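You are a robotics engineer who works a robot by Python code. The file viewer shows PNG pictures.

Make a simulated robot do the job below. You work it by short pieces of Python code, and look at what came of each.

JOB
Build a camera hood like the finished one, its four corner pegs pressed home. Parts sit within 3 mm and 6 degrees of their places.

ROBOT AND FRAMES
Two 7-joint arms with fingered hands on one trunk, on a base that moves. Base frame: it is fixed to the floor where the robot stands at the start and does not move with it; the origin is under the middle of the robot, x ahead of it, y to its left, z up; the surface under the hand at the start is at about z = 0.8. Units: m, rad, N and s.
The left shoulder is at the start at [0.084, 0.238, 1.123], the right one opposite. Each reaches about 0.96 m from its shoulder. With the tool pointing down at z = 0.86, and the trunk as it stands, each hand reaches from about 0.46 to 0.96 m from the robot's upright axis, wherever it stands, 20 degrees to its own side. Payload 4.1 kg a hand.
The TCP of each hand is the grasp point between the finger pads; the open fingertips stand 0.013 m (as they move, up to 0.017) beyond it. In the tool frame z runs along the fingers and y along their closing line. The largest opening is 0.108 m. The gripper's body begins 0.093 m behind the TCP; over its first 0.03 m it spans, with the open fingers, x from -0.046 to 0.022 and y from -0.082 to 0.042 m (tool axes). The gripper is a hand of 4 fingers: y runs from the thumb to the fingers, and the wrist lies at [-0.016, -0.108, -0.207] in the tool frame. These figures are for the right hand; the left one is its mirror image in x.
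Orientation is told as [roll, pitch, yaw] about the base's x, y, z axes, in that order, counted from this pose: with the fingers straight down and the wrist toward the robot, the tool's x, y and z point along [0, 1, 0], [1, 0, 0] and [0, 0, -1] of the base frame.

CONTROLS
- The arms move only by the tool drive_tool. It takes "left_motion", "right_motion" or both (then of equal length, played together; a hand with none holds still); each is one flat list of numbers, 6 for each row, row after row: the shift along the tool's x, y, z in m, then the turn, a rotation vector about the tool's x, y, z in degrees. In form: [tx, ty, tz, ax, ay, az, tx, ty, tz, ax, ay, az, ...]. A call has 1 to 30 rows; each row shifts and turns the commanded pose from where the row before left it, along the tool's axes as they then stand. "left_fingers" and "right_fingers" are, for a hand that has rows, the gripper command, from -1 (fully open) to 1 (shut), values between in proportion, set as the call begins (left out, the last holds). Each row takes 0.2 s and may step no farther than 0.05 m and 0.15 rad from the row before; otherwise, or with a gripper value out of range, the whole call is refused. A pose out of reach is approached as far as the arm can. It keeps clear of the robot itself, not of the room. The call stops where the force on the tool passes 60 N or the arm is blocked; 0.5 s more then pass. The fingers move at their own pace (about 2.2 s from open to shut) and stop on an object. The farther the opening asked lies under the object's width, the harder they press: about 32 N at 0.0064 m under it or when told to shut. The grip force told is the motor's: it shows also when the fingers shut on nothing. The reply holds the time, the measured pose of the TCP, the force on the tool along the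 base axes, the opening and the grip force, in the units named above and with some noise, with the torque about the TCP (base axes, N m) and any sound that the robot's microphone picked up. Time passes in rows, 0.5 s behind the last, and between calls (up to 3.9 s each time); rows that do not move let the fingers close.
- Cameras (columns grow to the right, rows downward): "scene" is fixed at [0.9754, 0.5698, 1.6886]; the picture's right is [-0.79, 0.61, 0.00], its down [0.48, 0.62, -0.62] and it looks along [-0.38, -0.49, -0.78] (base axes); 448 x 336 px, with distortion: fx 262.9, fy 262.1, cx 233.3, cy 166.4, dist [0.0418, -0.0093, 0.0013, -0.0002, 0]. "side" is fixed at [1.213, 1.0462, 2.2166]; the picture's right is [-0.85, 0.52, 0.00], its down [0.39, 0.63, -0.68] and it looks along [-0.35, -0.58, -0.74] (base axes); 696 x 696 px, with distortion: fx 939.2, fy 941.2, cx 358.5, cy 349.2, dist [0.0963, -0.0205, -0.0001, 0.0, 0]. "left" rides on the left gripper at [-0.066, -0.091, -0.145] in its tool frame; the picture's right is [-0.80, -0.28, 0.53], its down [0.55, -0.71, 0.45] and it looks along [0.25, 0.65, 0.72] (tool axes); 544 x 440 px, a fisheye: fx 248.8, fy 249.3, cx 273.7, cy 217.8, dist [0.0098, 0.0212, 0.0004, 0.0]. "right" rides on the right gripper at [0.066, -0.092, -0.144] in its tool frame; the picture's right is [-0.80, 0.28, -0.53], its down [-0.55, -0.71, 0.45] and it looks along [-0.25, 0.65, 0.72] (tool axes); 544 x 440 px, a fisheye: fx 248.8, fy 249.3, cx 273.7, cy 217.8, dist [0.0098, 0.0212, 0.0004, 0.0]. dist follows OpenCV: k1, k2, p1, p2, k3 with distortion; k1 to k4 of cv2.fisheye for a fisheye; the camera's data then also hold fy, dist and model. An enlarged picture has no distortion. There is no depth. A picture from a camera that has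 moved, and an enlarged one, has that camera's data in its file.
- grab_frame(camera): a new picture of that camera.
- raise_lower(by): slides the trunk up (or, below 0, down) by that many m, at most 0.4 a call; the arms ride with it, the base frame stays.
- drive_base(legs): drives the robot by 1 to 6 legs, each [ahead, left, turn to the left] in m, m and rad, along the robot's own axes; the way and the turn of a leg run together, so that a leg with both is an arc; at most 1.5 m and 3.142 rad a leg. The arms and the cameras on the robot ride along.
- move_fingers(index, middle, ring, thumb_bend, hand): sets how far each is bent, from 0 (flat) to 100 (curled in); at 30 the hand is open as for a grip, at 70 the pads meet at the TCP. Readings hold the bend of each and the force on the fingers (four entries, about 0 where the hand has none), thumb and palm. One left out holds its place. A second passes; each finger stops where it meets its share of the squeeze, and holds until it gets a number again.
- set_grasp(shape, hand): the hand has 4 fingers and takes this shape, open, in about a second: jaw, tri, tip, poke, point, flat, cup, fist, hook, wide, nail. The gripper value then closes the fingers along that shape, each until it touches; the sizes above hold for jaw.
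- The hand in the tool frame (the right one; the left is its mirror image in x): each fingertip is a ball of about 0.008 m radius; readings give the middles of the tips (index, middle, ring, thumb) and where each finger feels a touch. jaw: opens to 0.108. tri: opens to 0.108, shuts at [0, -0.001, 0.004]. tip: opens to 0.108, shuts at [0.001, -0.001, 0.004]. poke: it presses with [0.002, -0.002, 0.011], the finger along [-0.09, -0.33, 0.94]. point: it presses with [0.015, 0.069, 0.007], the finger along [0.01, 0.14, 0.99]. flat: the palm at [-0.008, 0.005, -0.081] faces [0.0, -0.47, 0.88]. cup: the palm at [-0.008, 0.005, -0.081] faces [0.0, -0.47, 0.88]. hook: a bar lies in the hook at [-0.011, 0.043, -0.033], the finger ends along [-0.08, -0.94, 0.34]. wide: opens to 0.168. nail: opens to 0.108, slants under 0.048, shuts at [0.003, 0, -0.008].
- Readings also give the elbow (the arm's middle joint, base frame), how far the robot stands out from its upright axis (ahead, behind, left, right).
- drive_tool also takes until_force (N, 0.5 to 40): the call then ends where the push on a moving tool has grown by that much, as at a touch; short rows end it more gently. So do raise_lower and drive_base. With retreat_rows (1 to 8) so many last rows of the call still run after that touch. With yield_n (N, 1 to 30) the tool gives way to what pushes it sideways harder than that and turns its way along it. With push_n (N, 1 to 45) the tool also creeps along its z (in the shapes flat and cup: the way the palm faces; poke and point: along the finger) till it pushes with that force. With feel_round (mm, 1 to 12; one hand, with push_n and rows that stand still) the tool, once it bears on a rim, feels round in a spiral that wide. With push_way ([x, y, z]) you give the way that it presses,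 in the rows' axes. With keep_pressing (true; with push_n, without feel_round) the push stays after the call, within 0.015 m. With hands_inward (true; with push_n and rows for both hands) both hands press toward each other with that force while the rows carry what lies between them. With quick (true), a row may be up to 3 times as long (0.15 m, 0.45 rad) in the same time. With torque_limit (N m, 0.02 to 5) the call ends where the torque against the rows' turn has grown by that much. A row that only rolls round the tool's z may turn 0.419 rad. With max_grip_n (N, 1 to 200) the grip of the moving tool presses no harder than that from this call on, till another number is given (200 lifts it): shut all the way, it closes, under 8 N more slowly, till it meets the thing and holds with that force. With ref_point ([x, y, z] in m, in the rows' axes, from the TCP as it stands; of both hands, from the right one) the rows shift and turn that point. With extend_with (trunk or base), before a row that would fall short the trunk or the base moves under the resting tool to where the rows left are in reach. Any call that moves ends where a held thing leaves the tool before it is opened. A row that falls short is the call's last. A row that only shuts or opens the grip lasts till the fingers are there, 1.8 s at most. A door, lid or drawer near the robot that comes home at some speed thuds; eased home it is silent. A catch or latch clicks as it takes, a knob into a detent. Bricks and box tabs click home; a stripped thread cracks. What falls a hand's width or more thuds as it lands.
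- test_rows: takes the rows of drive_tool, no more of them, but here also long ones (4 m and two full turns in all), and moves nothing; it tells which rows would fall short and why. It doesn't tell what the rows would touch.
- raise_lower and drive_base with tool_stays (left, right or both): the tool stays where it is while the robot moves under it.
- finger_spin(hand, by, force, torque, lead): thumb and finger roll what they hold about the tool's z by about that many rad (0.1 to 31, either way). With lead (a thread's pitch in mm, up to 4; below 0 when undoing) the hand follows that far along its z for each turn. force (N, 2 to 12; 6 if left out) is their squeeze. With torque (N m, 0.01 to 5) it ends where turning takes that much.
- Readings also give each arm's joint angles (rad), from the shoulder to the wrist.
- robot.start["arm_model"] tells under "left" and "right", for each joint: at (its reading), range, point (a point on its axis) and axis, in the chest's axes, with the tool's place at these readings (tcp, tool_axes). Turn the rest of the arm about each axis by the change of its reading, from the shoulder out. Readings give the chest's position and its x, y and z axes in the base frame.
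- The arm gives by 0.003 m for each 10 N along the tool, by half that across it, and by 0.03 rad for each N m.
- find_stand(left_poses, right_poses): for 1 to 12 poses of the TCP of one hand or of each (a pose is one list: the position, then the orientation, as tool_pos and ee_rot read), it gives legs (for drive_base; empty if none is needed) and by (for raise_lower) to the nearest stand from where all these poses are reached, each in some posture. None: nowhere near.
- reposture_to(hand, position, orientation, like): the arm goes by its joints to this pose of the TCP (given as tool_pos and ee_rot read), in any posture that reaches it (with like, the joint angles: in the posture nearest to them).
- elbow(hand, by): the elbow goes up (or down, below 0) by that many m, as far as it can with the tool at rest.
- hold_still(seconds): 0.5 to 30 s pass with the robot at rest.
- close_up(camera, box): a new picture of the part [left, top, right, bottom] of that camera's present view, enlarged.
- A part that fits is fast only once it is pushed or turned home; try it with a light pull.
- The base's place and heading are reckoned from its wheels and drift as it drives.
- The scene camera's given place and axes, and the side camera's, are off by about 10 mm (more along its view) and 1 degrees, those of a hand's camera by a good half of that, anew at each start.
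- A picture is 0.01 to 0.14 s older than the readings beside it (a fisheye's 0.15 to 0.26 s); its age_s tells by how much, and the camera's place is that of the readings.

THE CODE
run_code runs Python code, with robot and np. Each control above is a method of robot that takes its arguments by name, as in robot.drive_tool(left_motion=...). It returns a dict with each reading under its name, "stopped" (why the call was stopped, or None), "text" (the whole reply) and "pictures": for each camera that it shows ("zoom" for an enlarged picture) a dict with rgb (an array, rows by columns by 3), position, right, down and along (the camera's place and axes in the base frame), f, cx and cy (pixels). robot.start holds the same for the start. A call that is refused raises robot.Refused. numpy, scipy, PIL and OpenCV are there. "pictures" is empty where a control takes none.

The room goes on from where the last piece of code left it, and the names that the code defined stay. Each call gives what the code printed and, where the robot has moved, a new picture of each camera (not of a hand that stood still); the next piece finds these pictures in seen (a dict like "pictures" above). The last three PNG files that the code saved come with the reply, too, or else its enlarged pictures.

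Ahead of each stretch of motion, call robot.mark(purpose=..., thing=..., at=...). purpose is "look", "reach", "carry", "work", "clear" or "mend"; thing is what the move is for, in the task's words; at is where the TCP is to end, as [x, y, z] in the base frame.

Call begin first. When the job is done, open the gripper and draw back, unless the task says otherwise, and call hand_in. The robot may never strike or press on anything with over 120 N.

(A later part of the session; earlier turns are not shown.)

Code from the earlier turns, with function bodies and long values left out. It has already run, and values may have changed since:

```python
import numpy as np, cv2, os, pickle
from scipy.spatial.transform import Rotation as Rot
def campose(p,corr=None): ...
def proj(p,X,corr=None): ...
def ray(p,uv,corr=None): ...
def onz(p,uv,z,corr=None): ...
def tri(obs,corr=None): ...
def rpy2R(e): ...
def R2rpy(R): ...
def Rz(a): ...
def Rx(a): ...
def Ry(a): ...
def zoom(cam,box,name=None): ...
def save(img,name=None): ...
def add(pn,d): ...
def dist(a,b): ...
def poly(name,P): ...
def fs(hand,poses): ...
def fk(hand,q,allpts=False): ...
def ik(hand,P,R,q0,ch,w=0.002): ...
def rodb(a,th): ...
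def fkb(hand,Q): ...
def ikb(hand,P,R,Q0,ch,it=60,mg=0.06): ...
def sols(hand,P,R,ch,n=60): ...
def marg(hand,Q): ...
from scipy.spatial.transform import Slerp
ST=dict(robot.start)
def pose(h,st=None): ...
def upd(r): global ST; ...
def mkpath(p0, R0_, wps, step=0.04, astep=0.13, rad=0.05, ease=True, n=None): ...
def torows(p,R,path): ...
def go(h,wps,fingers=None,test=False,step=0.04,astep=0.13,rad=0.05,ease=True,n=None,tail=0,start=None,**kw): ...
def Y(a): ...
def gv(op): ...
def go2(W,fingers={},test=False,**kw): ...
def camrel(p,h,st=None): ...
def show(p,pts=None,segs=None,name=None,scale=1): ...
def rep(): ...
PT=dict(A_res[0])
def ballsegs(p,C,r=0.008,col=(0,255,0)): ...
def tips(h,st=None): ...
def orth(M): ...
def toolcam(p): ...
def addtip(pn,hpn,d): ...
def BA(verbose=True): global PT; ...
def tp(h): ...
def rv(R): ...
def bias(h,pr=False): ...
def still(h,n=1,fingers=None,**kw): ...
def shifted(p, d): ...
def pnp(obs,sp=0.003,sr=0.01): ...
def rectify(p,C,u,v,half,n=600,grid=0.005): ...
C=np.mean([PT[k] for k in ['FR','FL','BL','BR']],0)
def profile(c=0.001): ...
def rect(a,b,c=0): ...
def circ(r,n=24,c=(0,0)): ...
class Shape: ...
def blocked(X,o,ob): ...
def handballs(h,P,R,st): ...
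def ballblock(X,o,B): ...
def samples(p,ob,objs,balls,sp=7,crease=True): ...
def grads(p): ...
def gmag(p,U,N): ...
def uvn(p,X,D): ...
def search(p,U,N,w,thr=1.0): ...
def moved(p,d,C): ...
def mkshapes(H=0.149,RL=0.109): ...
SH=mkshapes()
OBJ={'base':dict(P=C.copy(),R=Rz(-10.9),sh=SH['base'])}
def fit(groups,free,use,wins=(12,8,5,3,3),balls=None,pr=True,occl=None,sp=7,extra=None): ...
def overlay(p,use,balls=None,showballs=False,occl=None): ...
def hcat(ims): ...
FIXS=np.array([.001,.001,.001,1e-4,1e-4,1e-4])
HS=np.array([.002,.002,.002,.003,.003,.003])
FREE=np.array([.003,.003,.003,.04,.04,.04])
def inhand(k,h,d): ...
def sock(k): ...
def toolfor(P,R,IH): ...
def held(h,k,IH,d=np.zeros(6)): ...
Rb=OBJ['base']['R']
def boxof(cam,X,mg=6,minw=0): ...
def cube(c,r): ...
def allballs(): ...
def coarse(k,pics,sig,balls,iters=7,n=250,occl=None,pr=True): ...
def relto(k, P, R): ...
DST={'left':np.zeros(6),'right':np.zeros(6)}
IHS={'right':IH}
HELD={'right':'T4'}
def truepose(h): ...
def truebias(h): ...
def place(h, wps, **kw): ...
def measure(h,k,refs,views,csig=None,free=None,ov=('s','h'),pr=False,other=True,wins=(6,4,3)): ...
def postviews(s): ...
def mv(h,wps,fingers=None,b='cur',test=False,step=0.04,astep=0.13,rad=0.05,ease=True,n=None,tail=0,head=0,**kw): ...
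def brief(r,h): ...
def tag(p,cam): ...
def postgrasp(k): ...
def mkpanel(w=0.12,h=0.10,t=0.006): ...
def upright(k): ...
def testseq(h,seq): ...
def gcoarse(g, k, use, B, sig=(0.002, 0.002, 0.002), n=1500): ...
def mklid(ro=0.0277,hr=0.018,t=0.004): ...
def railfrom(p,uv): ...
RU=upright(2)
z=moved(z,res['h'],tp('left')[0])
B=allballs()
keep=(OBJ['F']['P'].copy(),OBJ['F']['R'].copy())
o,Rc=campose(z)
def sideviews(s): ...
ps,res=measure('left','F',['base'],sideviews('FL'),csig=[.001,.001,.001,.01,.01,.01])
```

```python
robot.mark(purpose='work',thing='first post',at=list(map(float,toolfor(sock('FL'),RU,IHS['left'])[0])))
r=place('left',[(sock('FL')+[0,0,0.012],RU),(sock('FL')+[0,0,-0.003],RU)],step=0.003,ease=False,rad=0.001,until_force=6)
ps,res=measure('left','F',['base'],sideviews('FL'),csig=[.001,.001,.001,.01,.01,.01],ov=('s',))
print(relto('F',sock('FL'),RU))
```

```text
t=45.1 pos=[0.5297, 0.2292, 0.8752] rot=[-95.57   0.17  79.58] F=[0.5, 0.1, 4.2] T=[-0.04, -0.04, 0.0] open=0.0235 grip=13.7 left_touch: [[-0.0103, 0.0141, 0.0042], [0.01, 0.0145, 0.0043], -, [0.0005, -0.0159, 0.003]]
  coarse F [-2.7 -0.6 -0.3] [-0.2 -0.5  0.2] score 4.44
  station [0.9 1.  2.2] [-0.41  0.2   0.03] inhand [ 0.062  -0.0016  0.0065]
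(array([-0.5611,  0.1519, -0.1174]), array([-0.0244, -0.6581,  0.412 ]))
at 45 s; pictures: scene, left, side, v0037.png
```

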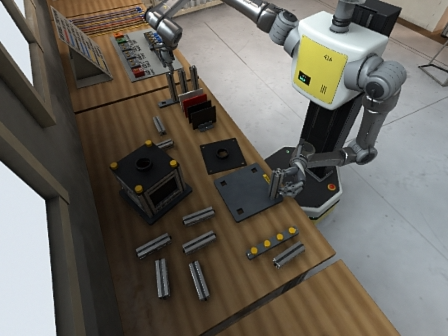

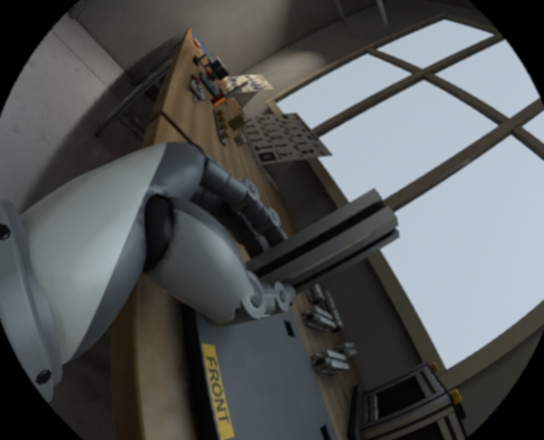

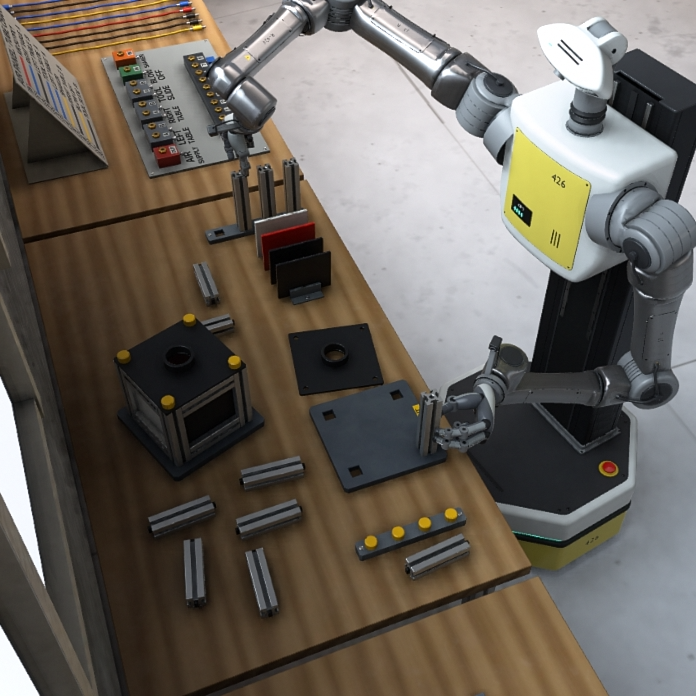

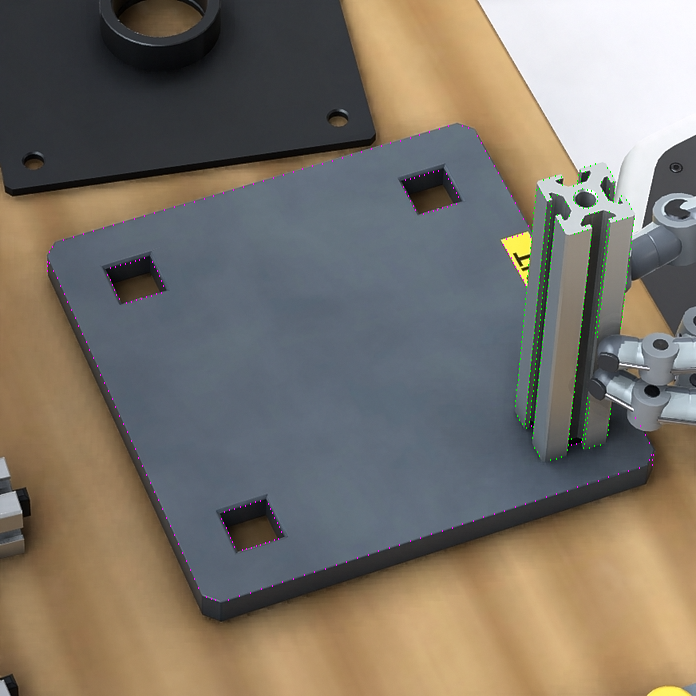

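```python
def release(h,op):
    r=still(h,1,fingers=gv(op)); f=r[h+'_finger forces']; ok=max(f)<0.8 and (h+'_touch') not in r
    print('  released',ok,f); return ok
TE=(np.array([0.3949,-0.2017]),np.array([0.9828,-0.1848]))
def boxdist(X,ob):
    d=np.full(len(X),9.); Xl=(X-ob['P'])@ob['R']
    for poly,z0,z1,Q,t in ob['sh'].pr:
        A=(Xl-t)@Q; lo=np.r_[poly.min(0),z0]; hi=np.r_[poly.max(0),z1]; e=np.maximum(lo-A,A-hi)
        d=np.minimum(d,np.linalg.norm(np.maximum(e,0),axis=1)+np.minimum(e.max(1),0))
    return d
def clear(h,wps,skip=(),rad=0.05,carry=None,pr=True):
    P,R=truepose(h); m=np.array([1 if h=='right' else -1,1,1]); B0=handballs(h,np.zeros(3),np.eye(3),ST)[:-14]
    B0=np.vstack([B0,np.r_[np.array([-0.016,-0.11,-0.207])*m,0.068],np.r_[np.array([0.07,-0.097,-0.152])*m,0.024],np.r_[np.array([0.04,-0.095,-0.17])*m,0.018]])
    if carry:
        ob=OBJ[carry]; poly,z0,z1,Q,t=ob['sh'].pr[0]; lo=np.r_[poly.min(0),z0]; hi=np.r_[poly.max(0),z1]
        g=np.array([[a,b,c] for a in np.linspace(0,1,5) for b in np.linspace(0,1,5) for c in np.linspace(0,1,5)]); X=(lo+g*(hi-lo))@Q.T+t
        B0=np.vstack([B0,np.c_[IHS[h][0]+X@IHS[h][1].T,np.zeros(len(X))]])
    out={}
    for i,(p,Q) in enumerate(mkpath(P,R,wps,0.01,0.04,rad,False)):
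        X=p+B0[:,:3]@Q.T
        for k,ob in OBJ.items():
            if k in skip or k==carry or np.linalg.norm(ob['P']-p)>0.5: continue
            d=boxdist(X,ob)-B0[:,3]
            if k not in out or d.min()<out[k][0]: out[k]=(d.min(),i,int(d.argmin()))
        e=np.c_[-(X[:,:2]-TE[0])@TE[1],X[:,2]-0.802]; d=np.linalg.norm(np.maximum(e,0),axis=1)+np.minimum(e.max(1),0)-B0[:,3]
        if 'table' not in out or d.min()<out['table'][0]: out['table']=(d.min(),i,int(d.argmin()))
    s=sorted(out.items(),key=lambda v:v[1][0])[:4]
    if pr: print('  clearance',' '.join('%s:%.0f(@%d/%d)'%(k,v[0]*1000,v[1],v[2]) for k,v in s))
    return s[0][1][0]
OBJ['pegbar']=dict(P=np.r_[(PT['P1']+PT['P4'])[:2]/2,0.802],R=Rz(-10.8),sh=Shape().prism(rect(0.1,0.015),0,0.027,edges=False))
P,R=truepose('left')
robot.mark(purpose='clear',thing='first post',at=list(map(float,P-R[:,2]*0.04)))
ok=release('left',0.048)
HELD.pop('left'); OBJ['pFL']=OBJ.pop('F')
def railgrasp(h,k,yaw,dx=0.010):
    a=np.degrees(np.arctan2(OBJ[k]['R'][1,0],OBJ[k]['R'][0,0]))-90; a+=180*np.round((yaw-a)/180); R=Y(a)
    return OBJ[k]['P']+[0,0,0.0128]-R@np.array([dx if h=='left' else -dx,-0.001,0]),R
Gf,Rf=railgrasp('left','f',-96)
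mid=Slerp([0,1],Rot.from_matrix([R,Rf]))(0.55).as_matrix()
wps=[(P-R[:,2]*0.05+[0,0,0.01],R),(np.array([0.51,0.35,0.96]),mid),(Gf+[-0.02,0,0.10],Rf),(Gf+[0,0,0.05],Rf)]
clear('left',wps,rad=[0.025,0.06,0.03]); mv('left',wps,test=True,rad=[0.025,0.06,0.03])
```

```text
t=47.5 pos=[0.5301, 0.229, 0.8755] rot=[-95.57   0.06  79.58] F=[0.1, -0.1, 0.9] T=[0.0, -0.02, -0.02] open=0.0465 grip=0.1 left_mean force: [0.11, 0.16, 0.09]
  released True [0.0, 0.0, 0.0, 0.0, 0.0, 0.0]
  clearance pFL:7(@0/0) table:32(@0/65) base:36(@0/65) f:37(@88/42)
29 rows: left hand would fall short: row 4, 5, 6, 7, 8 (row 4: joint 7 at its end (1 is at the shoulder); short by 0.005 m and 0.07 rad; another posture of the arm reaches the last pose; with extend_with the robot looks for a place from which the rows are in reach)
at 48 s; pictures: scene, left, side
```

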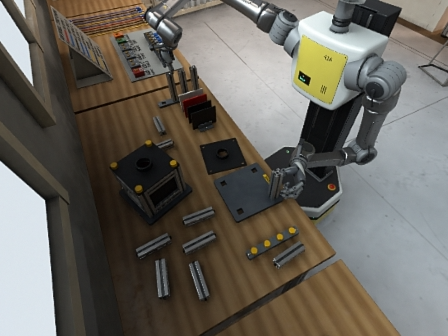

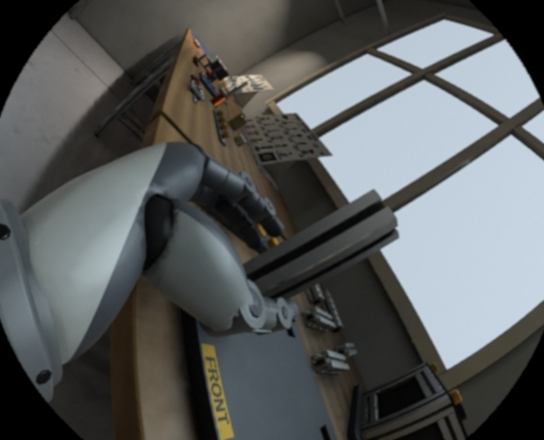

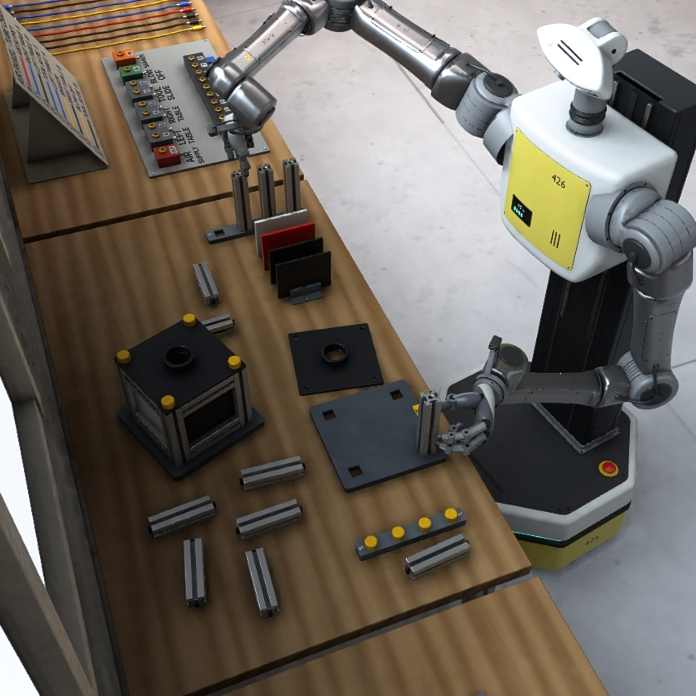

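```python
print(ST['left_joint angles'],ST['left_elbow'])
P,R=truepose('left'); cands={}
for nm,m1 in {'yaw-30':Rz(-30)@R,'yaw-45p20':Rz(-45)@Ry(20)@R,'yaw-60p30':Rz(-60)@Ry(30)@R,'p45':Ry(45)@R,'roll':Rz(-20)@Rx(30)@R}.items():
    wps=[(P-R[:,2]*0.045+[0,0,0.008],R),(np.array([0.50,0.34,0.95]),m1),(Gf+[-0.02,0,0.10],Rf),(Gf+[0,0,0.05],Rf)]
    print(nm); clear('left',wps,rad=[0.025,0.06,0.03]); mv('left',wps,test=True,rad=[0.025,0.06,0.03]); cands[nm]=wps
```

```text
[-0.22, 0.127, -0.428, 2.023, -1.457, -0.855, 2.997] [0.0137, 0.2755, 0.7403]
yaw-30
  clearance pFL:7(@0/0) table:32(@0/65) base:36(@0/65) f:37(@91/42)
30 rows: every row is in reach
yaw-45p20
  clearance pFL:7(@0/0) table:32(@0/65) base:36(@0/65) f:37(@94/42)
31 rows: every row is in reach
yaw-60p30
  clearance pFL:7(@0/0) table:32(@0/65) base:36(@0/65) f:37(@96/42)
31 rows: every row is in reach
p45
  clearance pFL:7(@0/0) table:32(@0/65) base:36(@0/65) f:37(@107/42)
35 rows: left hand would fall short: row 6, 7, 8, 15, 16, 17, 18, 19, 20, 21, 22, 23, 24, 25, 26, 27, 28, 29, 30 (row 6: joint 4 at its end (1 is at the shoulder); short by 0.005 m and 0.035 rad; another posture of the arm reaches the last pose; with extend_with the robot looks for a place from which the rows are in reach)
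roll
  clearance pFL:7(@0/0) table:32(@0/65) base:36(@0/65) f:37(@87/42)
29 rows: every row is in reach
at 48 s; pictures: scene, side
```

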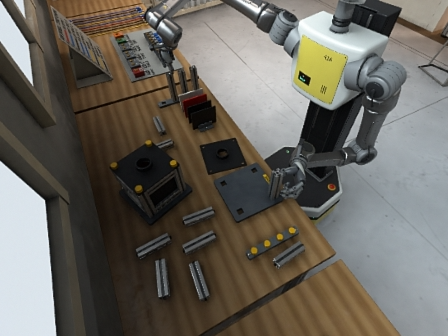

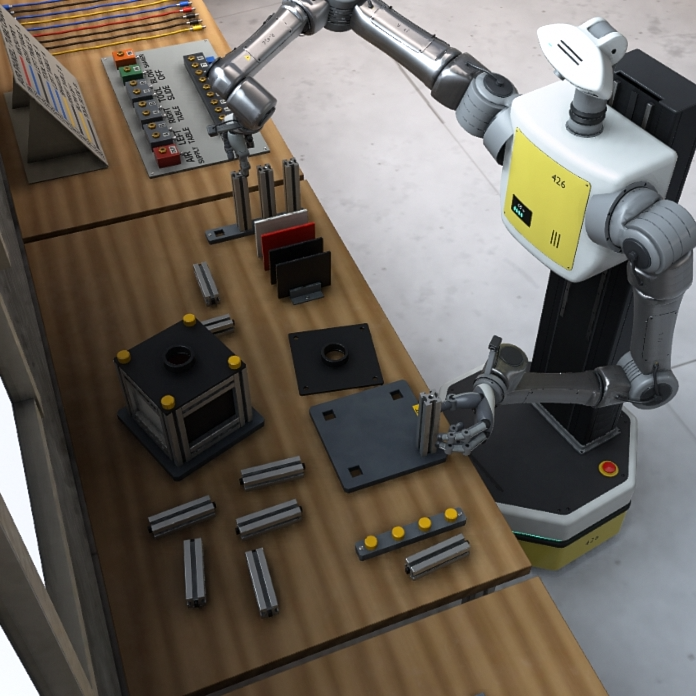

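```python
wps=cands['yaw-45p20']
robot.mark(purpose='clear',thing='first post',at=list(map(float,wps[-1][0])))
if mv('left',wps,test=True,rad=[0.025,0.06,0.03],astep=0.135,step=0.043):
    r=mv('left',wps,rad=[0.025,0.06,0.03],astep=0.135,step=0.043); print(ST['left_joint angles'],ST['left_elbow'])
DST['left']=np.zeros(6)
B=allballs(); print(ST['right_tool_pos'])
g={'h':([zoom('right',[170,225,370,365]),zoom('right',[215,235,290,310])],tp('right')[0],HS,np.array([-.003,-.002,0,0,0,0]))}
ps,res=fit(g,{},['T1','T2','T3'],wins=(8,4,3),balls=B); DST['right']=res['h']; print(truepose('right')[0])
```

```text
29 rows: every row is in reach
t=54.3 pos=[0.6455, 0.4224, 0.876] rot=[  0.52   0.4  -95.86] F=[0.2, 0.9, 0.9] T=[-0.01, 0.04, 0.04] open=0.0465 grip=0.0
[1.0, 1.119, -0.93, 0.883, -1.058, 1.6, 1.382] [0.3361, 0.5252, 1.0765]
[0.526, -0.5259, 0.9861]
  h d [-0.92 -0.3   2.41] [ 0.14 -0.13 -0.02] sd [0.11 0.12 0.22] [0.06 0.07 0.06]
   h0/T1:72/78~0.2 h0/T2:87/94~0.3 h0/T3:234/244~0.3 h1/T2:60/60~0.2 h1/T3:368/370~0.1
[ 0.5251 -0.5262  0.9885]
at 54 s; pictures: scene, left, side, 308_zoom.png, 309_zoom.png
```

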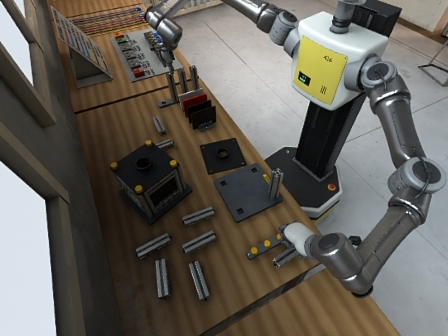

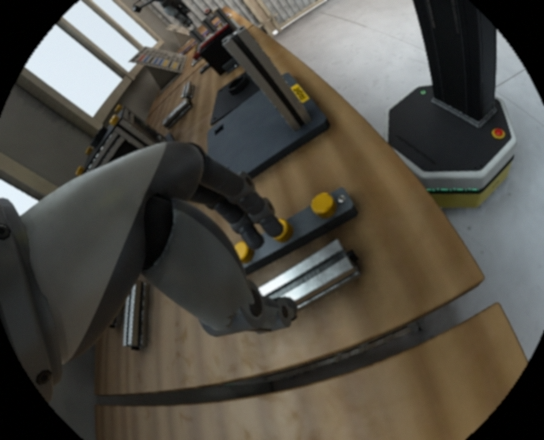

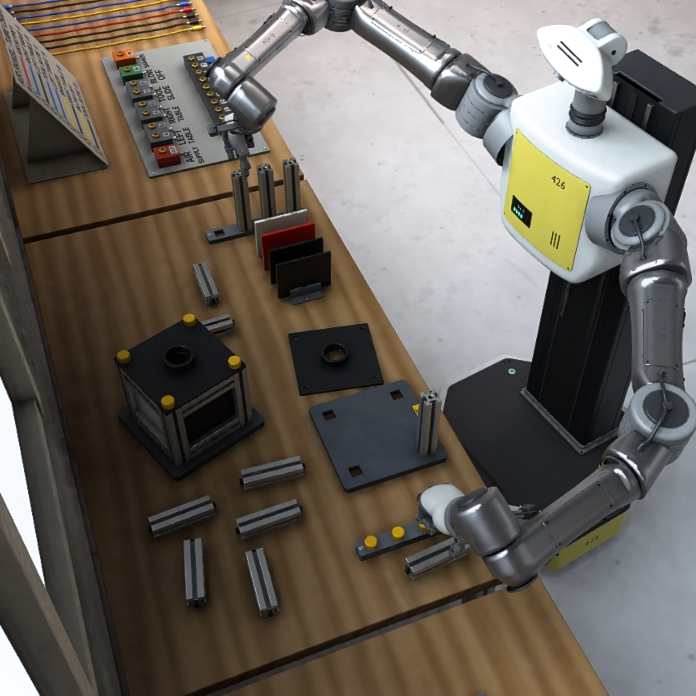

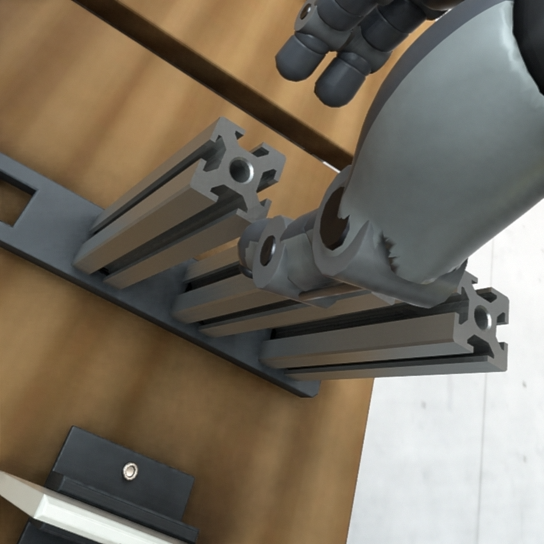

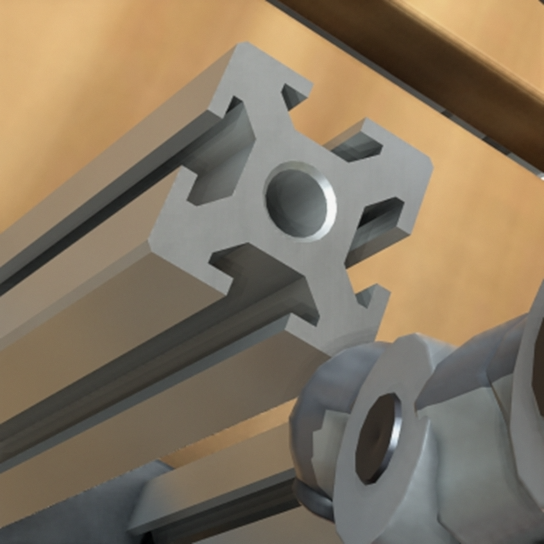

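```python
def postgrasp(k):
    Rp=Rz(rv(OBJ[k]['R'])[2]); R=Rp@Y(-90-13.4)
    return OBJ[k]['P']+[0,0,0.149-0.022]+Rp@np.array([0.0035,-0.0004,0])-R@np.array([-0.001,-0.001,0]),R
G,RG=postgrasp('T3')
IHp=(RG.T@(OBJ['T3']['P']-G),RG.T@OBJ['T3']['R'])
Pd,Rd=toolfor(sock('BL'),upright(1),IHp)
testseq('right',[(G+[0,0,.03],RG),(G,RG),(G+[0,0,0.13],RG),(Pd+[0,0,0.1],Rd),(Pd,Rd),(Pd+[0,0,0.07],Rd),(postgrasp('T2')[0]+[0,0,0.05],RG)])
robot.mark(purpose='reach',thing='second post',at=list(map(float,G)))
r=mv('right',[(G+[0,0,0.03],RG),(G,RG)],step=0.018,astep=0.09,rad=0.008)
def locate(h,use,boxes,free={},wins=(8,4,3),ov=False,co=False,fixv=None):
    B=allballs(); g={'h':([zoom(h,b if len(b)==4 and np.ndim(b)==1 else boxof(h,b)) for b in boxes],tp(h)[0],HS,DST[h])}
    if fixv is not None:
        g['s']=([zoom('side',boxof('side',fixv,minw=116))],C,None); g['c']=([zoom('scene',boxof('scene',fixv,minw=75))],C,FIXS*0.3,np.array([-.001,-.0003,0,0,0,0]))
    if co: gcoarse(g,'h',use,B)
    ps,res=fit(g,free,use,wins=wins,balls=B,pr=bool(ov)); DST[h]=res['h']
    if ov: save(hcat([overlay(p,use,B) for p in ps['h'][:2]+ps.get('s',[])]))
    return ps,res
ps,res=locate('right',['T1','T2','T3'],[[180,190,330,330],[330,270,450,370]])
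P,R=truepose('right'); print('err',(P-G)*1000,rv(R@RG.T))
```

```text
every row is in reach
t=56.6 pos=[0.537, -0.5231, 0.9417] rot=[  -0.06    0.34 -114.25] F=[0.3, -0.6, -0.3] T=[0.0, 0.02, 0.03] open=0.0524 grip=0.2
err [-0.5121  0.7274  0.7762] [ 0.3204 -0.1249 -0.0928]
at 57 s; pictures: scene, right, side, 319_zoom.png, 320_zoom.png
```

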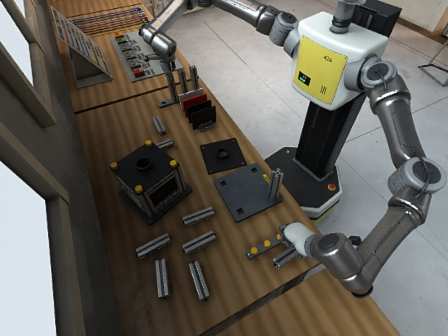

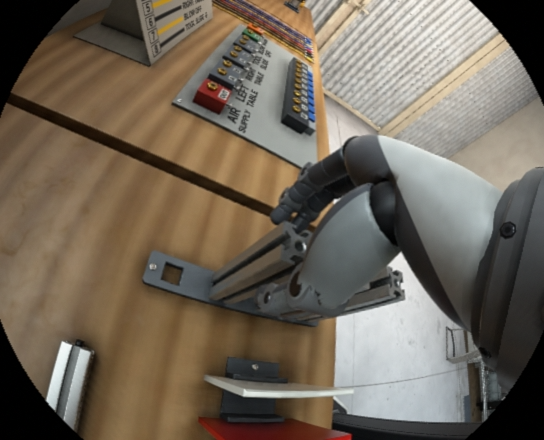

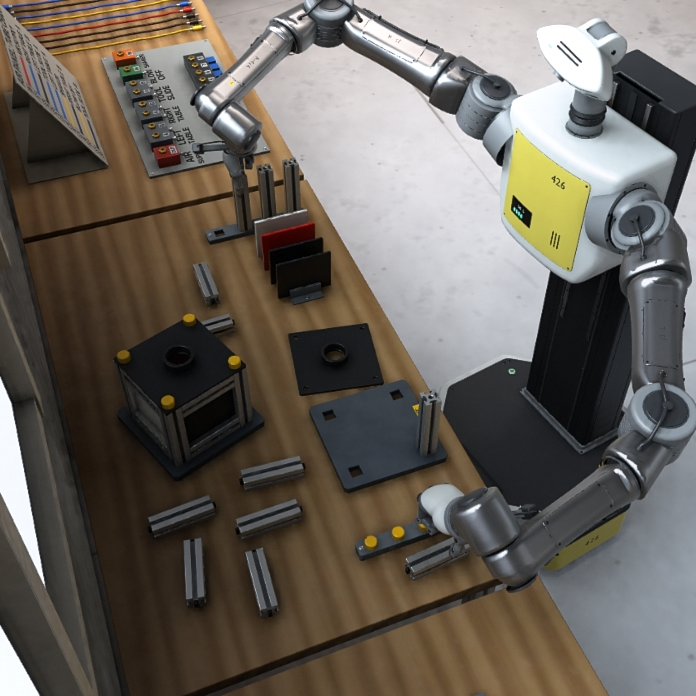

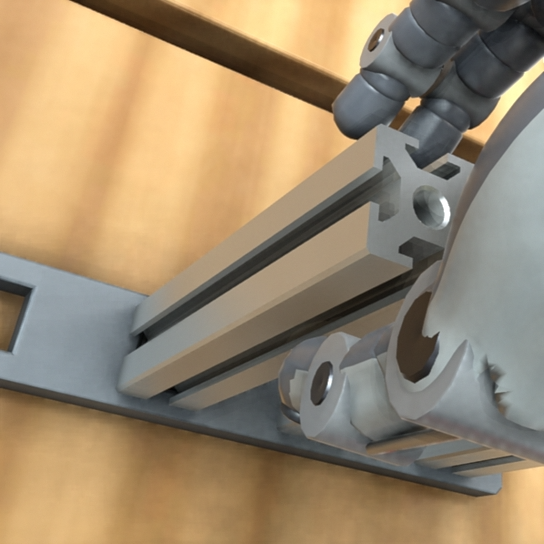

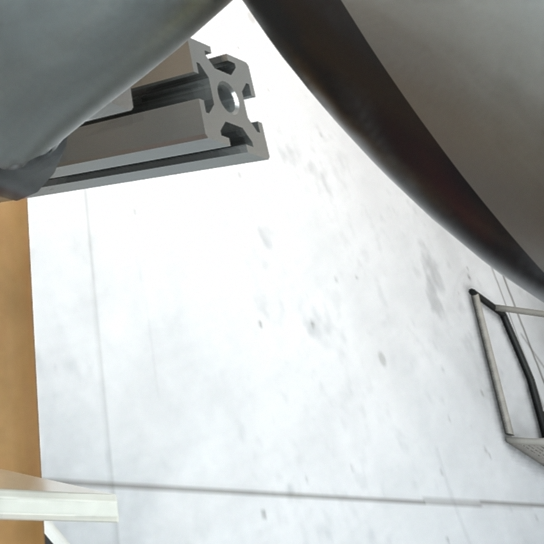

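```python
r=still('right',1,fingers=1,max_grip_n=12); print(r['right_fingertips'],r['right_finger forces'])
def tipsin(h,k):
    P,R=truepose(h); T=P+np.array(ST[h+'_fingertips'])[[0,1,3]]@R.T; return np.round((T-OBJ[k]['P'])@OBJ[k]['R']*1000,1)
ps,res=locate('right',['T1','T2','T3'],[[180,190,330,330],[340,250,420,330]],free={'T3':FREE},ov=True,fixv=cube(OBJ['T3']['P']+[0,0,0.08],[.04,.04,.09]))
print(tipsin('right','T3'),rv(OBJ['T3']['R']))
```

```text
t=58.3 pos=[0.5367, -0.5232, 0.942] rot=[  -0.06    0.23 -114.25] F=[-0.6, 0.3, 0.7] T=[0.03, 0.04, 0.01] open=0.0301 grip=3.8 right_mean force: [0.07, -0.06, 0.02] right_touch: [[0.0088, 0.0093, 0.0034], -, -, [-0.0001, -0.019, 0.0032]]
[[0.0088, 0.0158, 0.0038], [-0.0095, 0.0216, 0.0037], [-0.0275, -0.0077, -0.0602], [-0.0024, -0.0268, 0.0026]] [0.8, 0.0, 0.0, 0.0, 0.5, 0.1]
  h d [-2.1  -1.09  0.3 ] [-0.04 -0.07  0.02] sd [0.37 0.45 0.76] [0.16 0.13 0.16]
  c d [-0.41  0.18  0.03] [-0. -0. -0.] sd [0.18 0.27 0.27] [0. 0. 0.]
  T3 d [0.11 2.08 0.44] [-0.92  0.1  -1.3 ] sd [0.24 0.48 0.53] [0.24 0.15 0.28]
   h0/T2:16/19~0.3 h0/T3:282/341~0.2 s0/T1:322/327~0.2 s0/T2:318/324~0.2 s0/T3:227/229~0.2 c0/T1:119/123~0.4 c0/T2:111/113~0.4 c0/T3:89/89~0.4
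[[  9.2 -20.8 122.7]
 [ -9.9 -22.6 122.8]
 [  7.2  23.2 124.7]] [ -0.9255   0.0129 -12.0285]
at 58 s; pictures: scene, right, side, v0038.png
```

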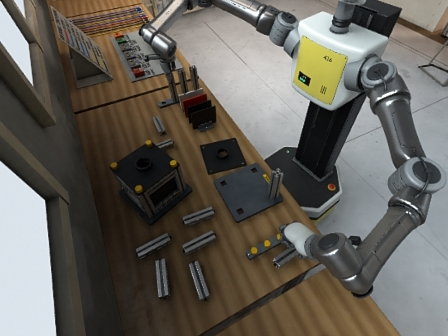

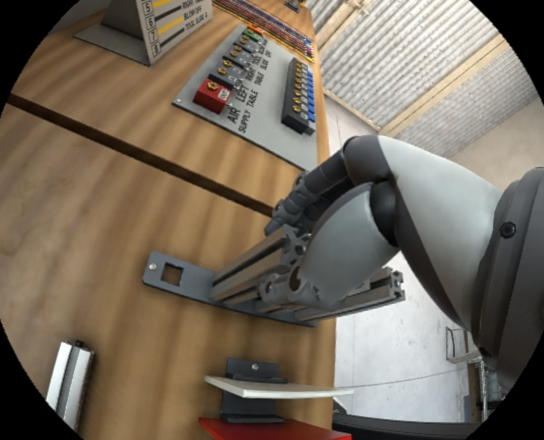

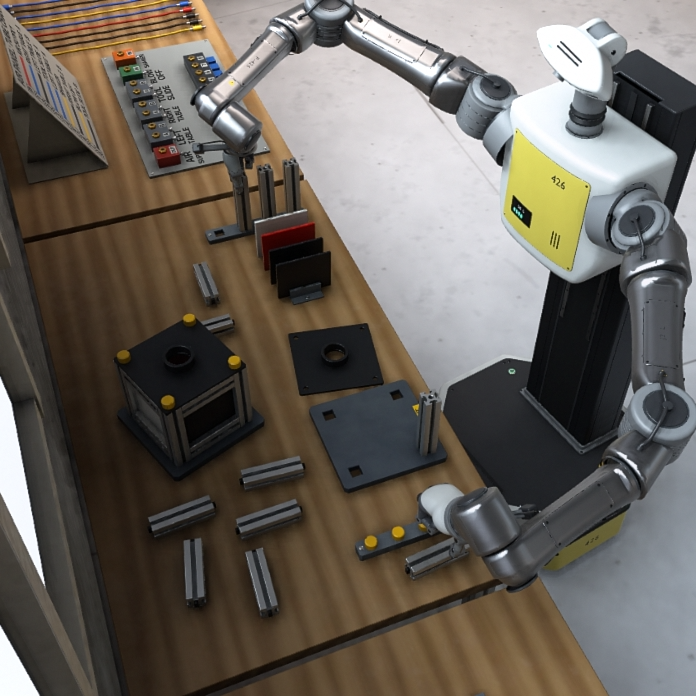

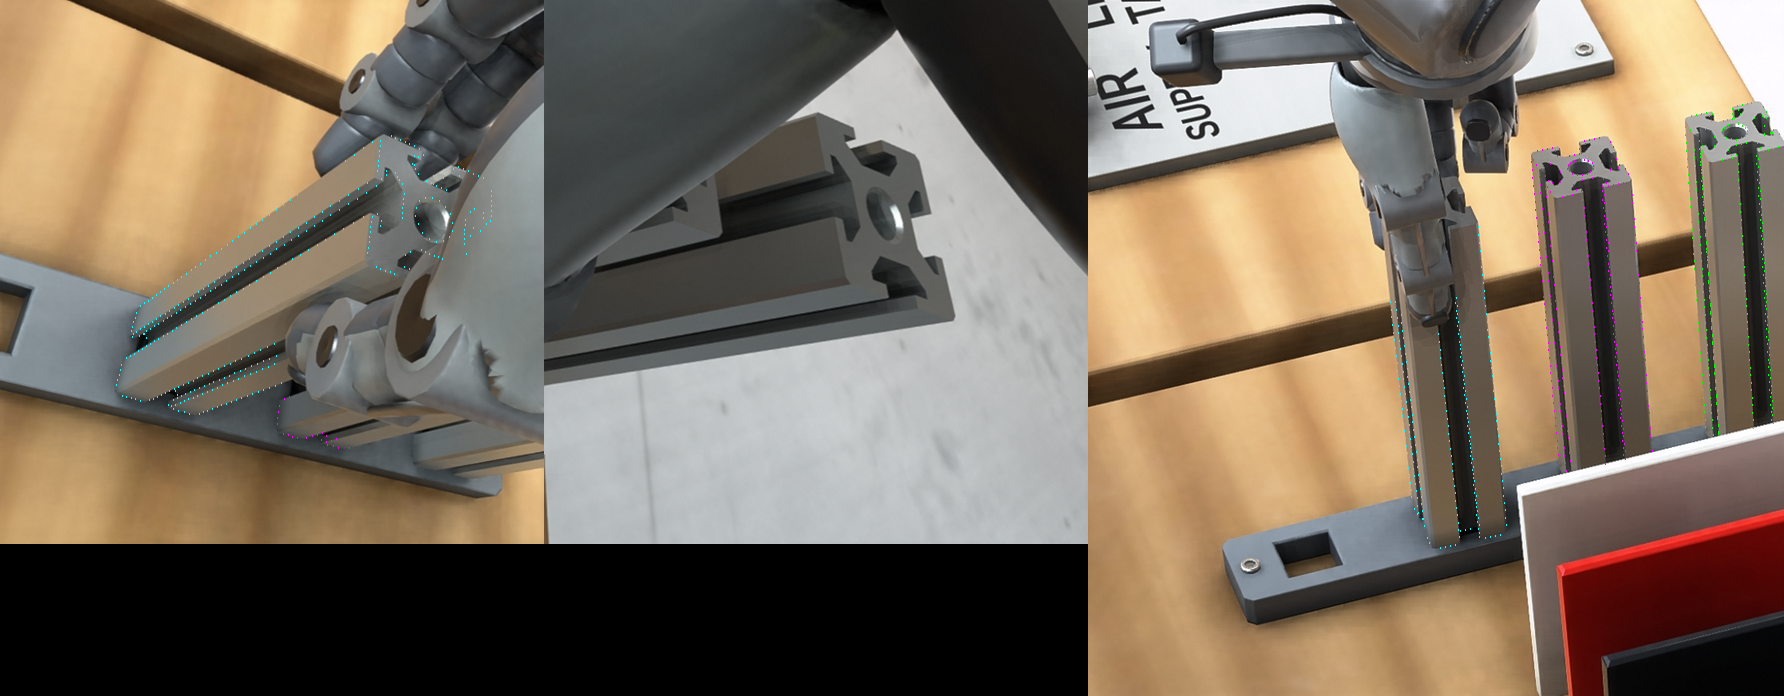

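```python
r=still('right',3); print(r['right_fingertips'],r['right_finger forces'])
ps,res=locate('right',['T1','T2','T3'],[[180,190,330,330]],free={'T3':FREE},ov=False,fixv=cube(OBJ['T3']['P']+[0,0,0.08],[.04,.04,.09]))
print(tipsin('right','T3'),rv(OBJ['T3']['R']))
save(overlay(ps['h'][0],['T3'],allballs()))
```

```text
t=59.4 pos=[0.5367, -0.5232, 0.9419] rot=[  -0.06    0.23 -114.25] F=[-0.6, -0.2, 0.0] T=[-0.01, -0.02, -0.02] open=0.0257 grip=12.4 right_mean force: [0.05, -0.39, 0.41] right_touch: [[0.009, 0.0113, 0.0041], [-0.0092, 0.0133, 0.0038], -, [0.0007, -0.0184, 0.003]]
[[0.0103, 0.0161, 0.0043], [-0.0089, 0.0199, 0.004], [-0.0263, -0.0071, -0.0694], [-0.0011, -0.0239, 0.0023]] [6.1, 5.2, 0.0, 0.0, 11.0, 0.0]
[[ 10.6 -21.4 122.4]
 [ -9.  -21.5 122.6]
 [  7.   20.  125.3]] [ -1.1998   0.2002 -13.2226]
at 59 s; pictures: scene, right, side, v0039.png
```

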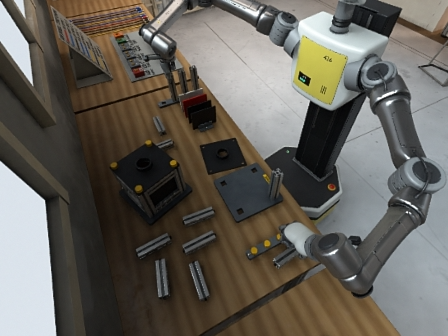

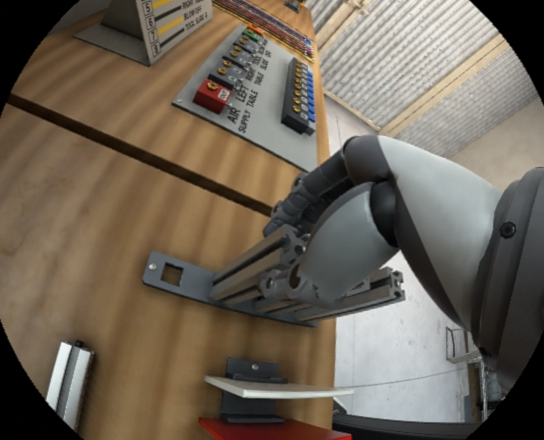

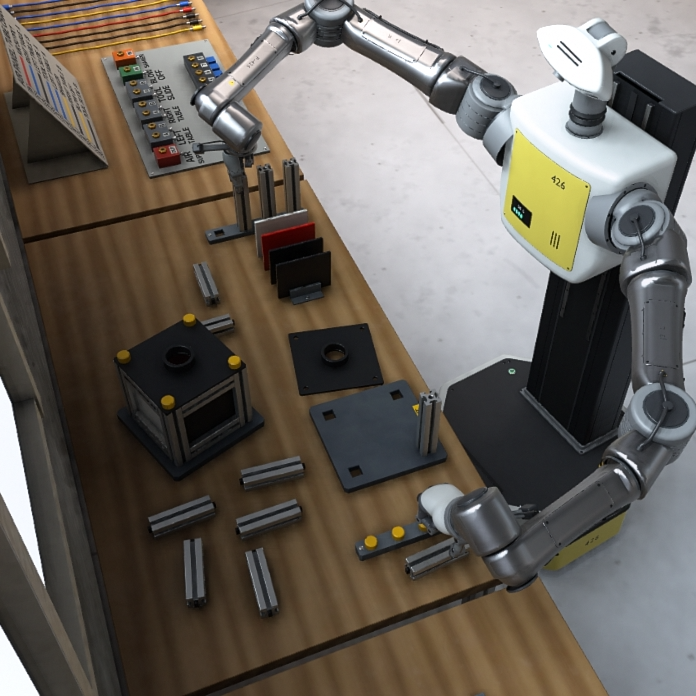

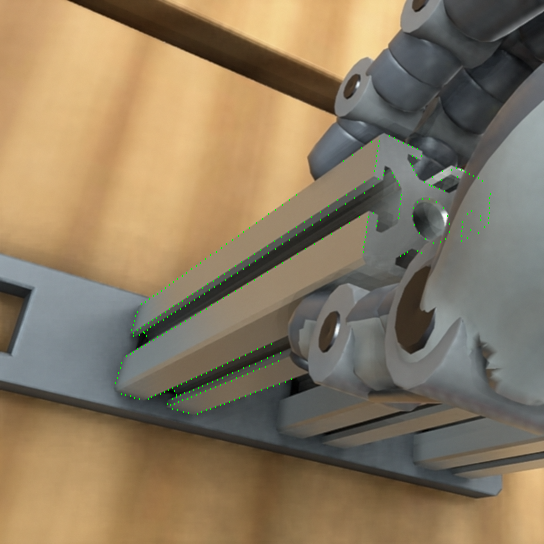

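```python
SH['post'].pr=[(SH['post'].pr[0])]+SH['post'].pr[1:]
def pickup(h,k): IHS[h]=inhand(k,h,DST[h]); HELD[h]=k
pickup('right','T3'); P,R=truepose('right'); ax=OBJ['T3']['R'][:,2]
RU=upright(0); print(rv(OBJ['T3']['R']))
RU=upright(1)
Ph,Rh=toolfor(sock('BL')+[0,0,0.024],RU,IHS['right'])
wps=[(P+ax*0.035,R),(P+[0.05,0.01,0.07],R),(np.array([0.645,-0.40,1.015]),Y(-95)),(Ph+[0,-0.04,0.045],Rh),(Ph,Rh)]
rad=[0.015,0.04,0.06,0.035]
clear('right',wps,rad=rad,carry='T3')
robot.mark(purpose='carry',thing='second post',at=list(map(float,Ph)))
if mv('right',wps,test=True,rad=rad):
    r=mv('right',[(P+ax*0.016,R)],step=0.008,ease=False)
    r=mv('right',wps,rad=rad); print(r['right_fingertips'],r['right_finger forces'])
    DST['right']=np.array([0,-.001,-.0005,0,0,0])
    ps,res=measure('right','T3',['base','pFL'],postviews('BL'),csig=[.002,.002,.001,.02,.02,.03],free={'pFL':FREE})
    print(relto('T3',sock('BL'),RU),tipsin('right','T3'),relto('pFL',sock('FL'),upright(2)))
```

```text
[ -1.1998   0.2002 -13.2226]
  clearance table:23(@0/207) T2:23(@0/47) base:25(@84/87) panD:49(@14/107)
23 rows: every row is in reach
t=60.3 pos=[0.5369, -0.525, 0.9578] rot=[  -0.06    0.34 -114.25] F=[0.3, 0.0, -1.9] T=[0.0, -0.01, -0.01] open=0.0252 grip=12.1 right_touch: [[0.0088, 0.0106, 0.0046], [-0.0104, 0.0139, 0.0038], -, [-0.0009, -0.0177, 0.0028]]
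t=66.2 pos=[0.6904, 0.2047, 0.9704] rot=[ -0.29   1.38 -21.94] F=[-0.5, -0.5, -0.9] T=[0.01, 0.02, 0.0] open=0.0255 grip=11.7 right_touch: [[0.0079, 0.0109, 0.0035], [-0.0098, 0.0134, 0.004], -, [0.0001, -0.0181, 0.0034]]
[[0.0093, 0.016, 0.0037], [-0.0083, 0.0184, 0.0041], [-0.0265, -0.0048, -0.0708], [-0.0011, -0.0239, 0.0023]] [5.8, 4.2, 0.1, 0.0, 10.2, 0.1]
  coarse T3 [ 0.8 -1.1 -2.3] [ 1.4  0.8 -0.9] score 5.17
  station [-1.3 -1.7 -0.9] [-0.   -0.06  0.01] inhand [-0.0021 -0.0017  0.128 ]
(array([ 2.7747,  3.7038, 25.2242]), array([ 0.8589,  0.7299, -1.2835])) [[ 10.3 -20.8 123.9]
 [ -7.5 -20.1 123.8]
 [  6.8  20.3 125.8]] (array([-0.1287,  0.6513,  0.3562]), array([-0.0542, -0.06  , -0.6165]))
at 66 s; pictures: scene, right, side, v0040.png
```

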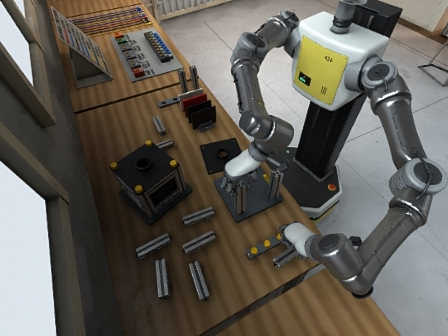

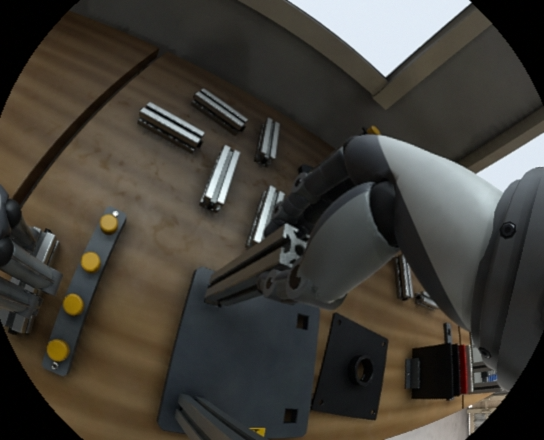

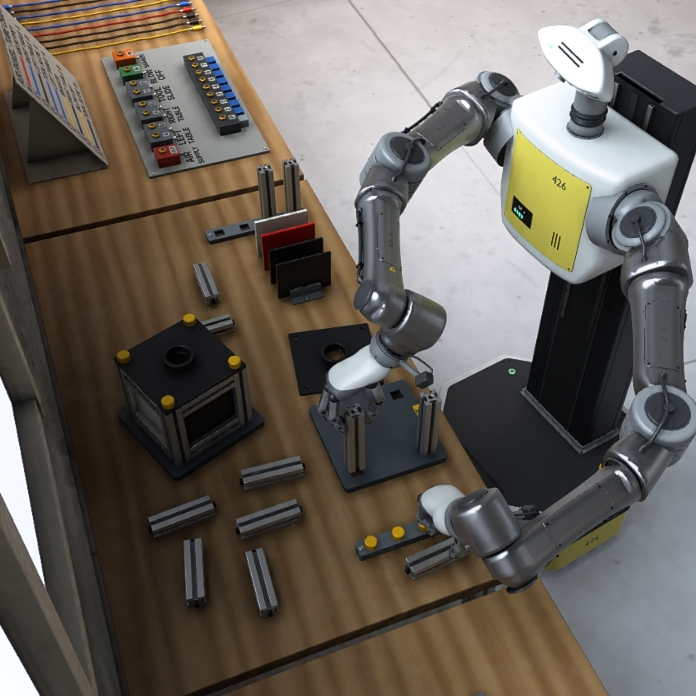

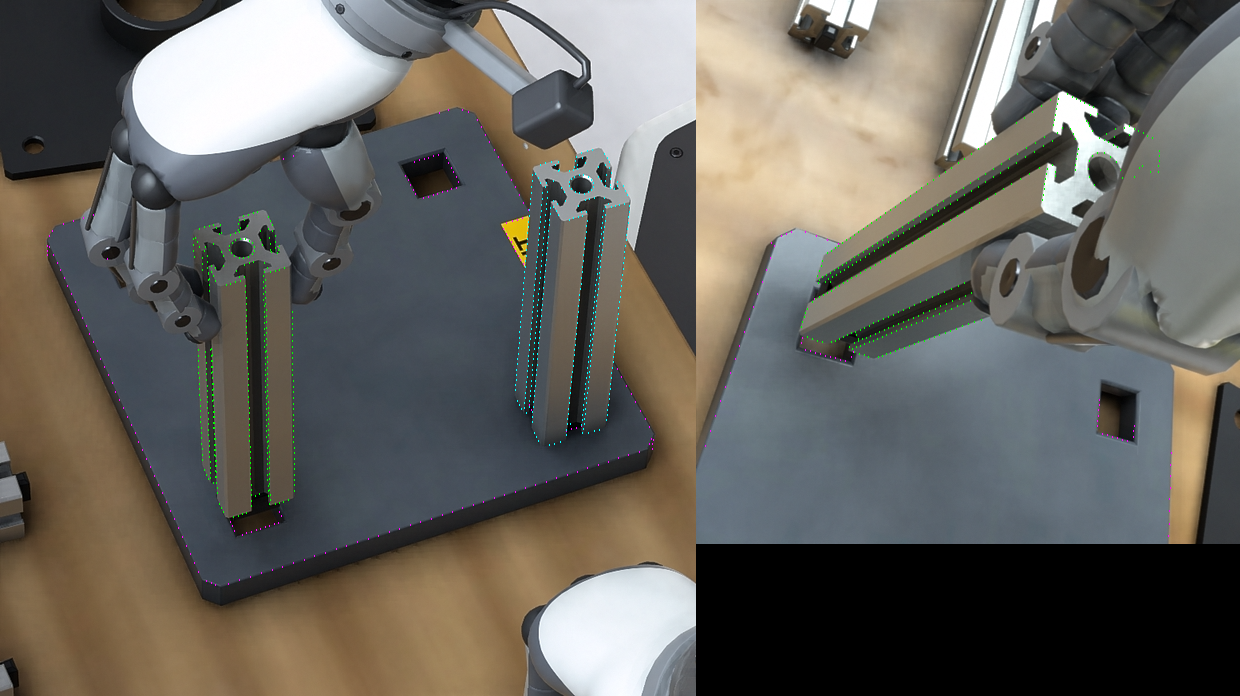

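```python
def seatpost(h,k,s,RU,refs,name):
    r=place(h,[(sock(s)+[0,0,0.015],RU)],n=3)
    measure(h,k,refs,postviews(s),csig=[.001,.001,.001,.005,.005,.005],ov=None); e,a=relto(k,sock(s),RU); print(e,a)
    if np.abs(e[:2]).max()>1.6 or np.abs(a).max()>1.5: print('not true'); return False
    robot.mark(purpose='work',thing=name,at=list(map(float,toolfor(sock(s),RU,IHS[h])[0])))
    r=place(h,[(sock(s)+[0,0,0.012],RU),(sock(s)+[0,0,-0.003],RU)],step=0.003,ease=False,rad=0.001,until_force=6)
    measure(h,k,refs,postviews(s),csig=[.001,.001,.001,.005,.005,.005],ov=None); e,a=relto(k,sock(s),RU); print(e,a)
    if e[2]>0.9: print('not home'); return False
    robot.mark(purpose='clear',thing=name,at=list(map(float,truepose(h)[0]+[0,0,0.06])))
    ok=release(h,0.050)
    if ok: HELD.pop(h); OBJ['p'+s]=OBJ.pop(k)
    return ok
ok=seatpost('right','T3','BL',RU,['base','pFL'],'second post')
```

```text
t=67.3 pos=[0.6836, 0.2021, 0.9587] rot=[ -0.97   0.4  -20.91] F=[0.4, -0.4, -0.8] T=[-0.02, -0.02, -0.02] open=0.0257 grip=12.1 right_touch: [[0.0086, 0.0116, 0.0028], [-0.0105, 0.014, 0.0045], -, [-0.0001, -0.0176, 0.003]]
  coarse T3 [-0.1  0.3  0.5] [ 0.1  0.1 -0.1] score 5.28
  station [ 0.4 -0.2 -0.5] [0.05 0.05 0.08] inhand [-0.0019 -0.0022  0.1278]
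[-0.5358  0.3763 14.0615] [ 0.2553  0.0127 -0.12  ]
t=69.0 pos=[0.685, 0.203, 0.9431] rot=[ -1.32   0.52 -20.45] F=[0.0, 0.2, 4.4] T=[0.0, 0.01, -0.02] open=0.0263 grip=12.5 right_touch: [[0.0078, 0.0102, 0.0039], [-0.0091, 0.0139, 0.004], -, [-0.0005, -0.0194, 0.0033]]
  coarse T3 [-0.1  0.1  1.1] [-0.  -0.2 -0. ] score 5.31
  station [-0.3 -0.4  0.2] [0.08 0.05 0.04] inhand [-0.0014 -0.0021  0.1269]
[-0.412   0.6003  0.0355] [-0.0582  0.014   0.2067]
t=71.5 pos=[0.6854, 0.203, 0.9435] rot=[ -1.43   0.63 -20.45] F=[0.6, 0.0, 1.0] T=[-0.02, 0.0, 0.01] open=0.0507 grip=0.1 right_mean force: [0.06, 0.04, 0.02]
  released True [0.0, 0.0, 0.0, 0.0, 0.0, 0.1]
at 72 s; pictures: scene, right, side, 406_zoom.png, 408_zoom.png, 411_zoom.png
```

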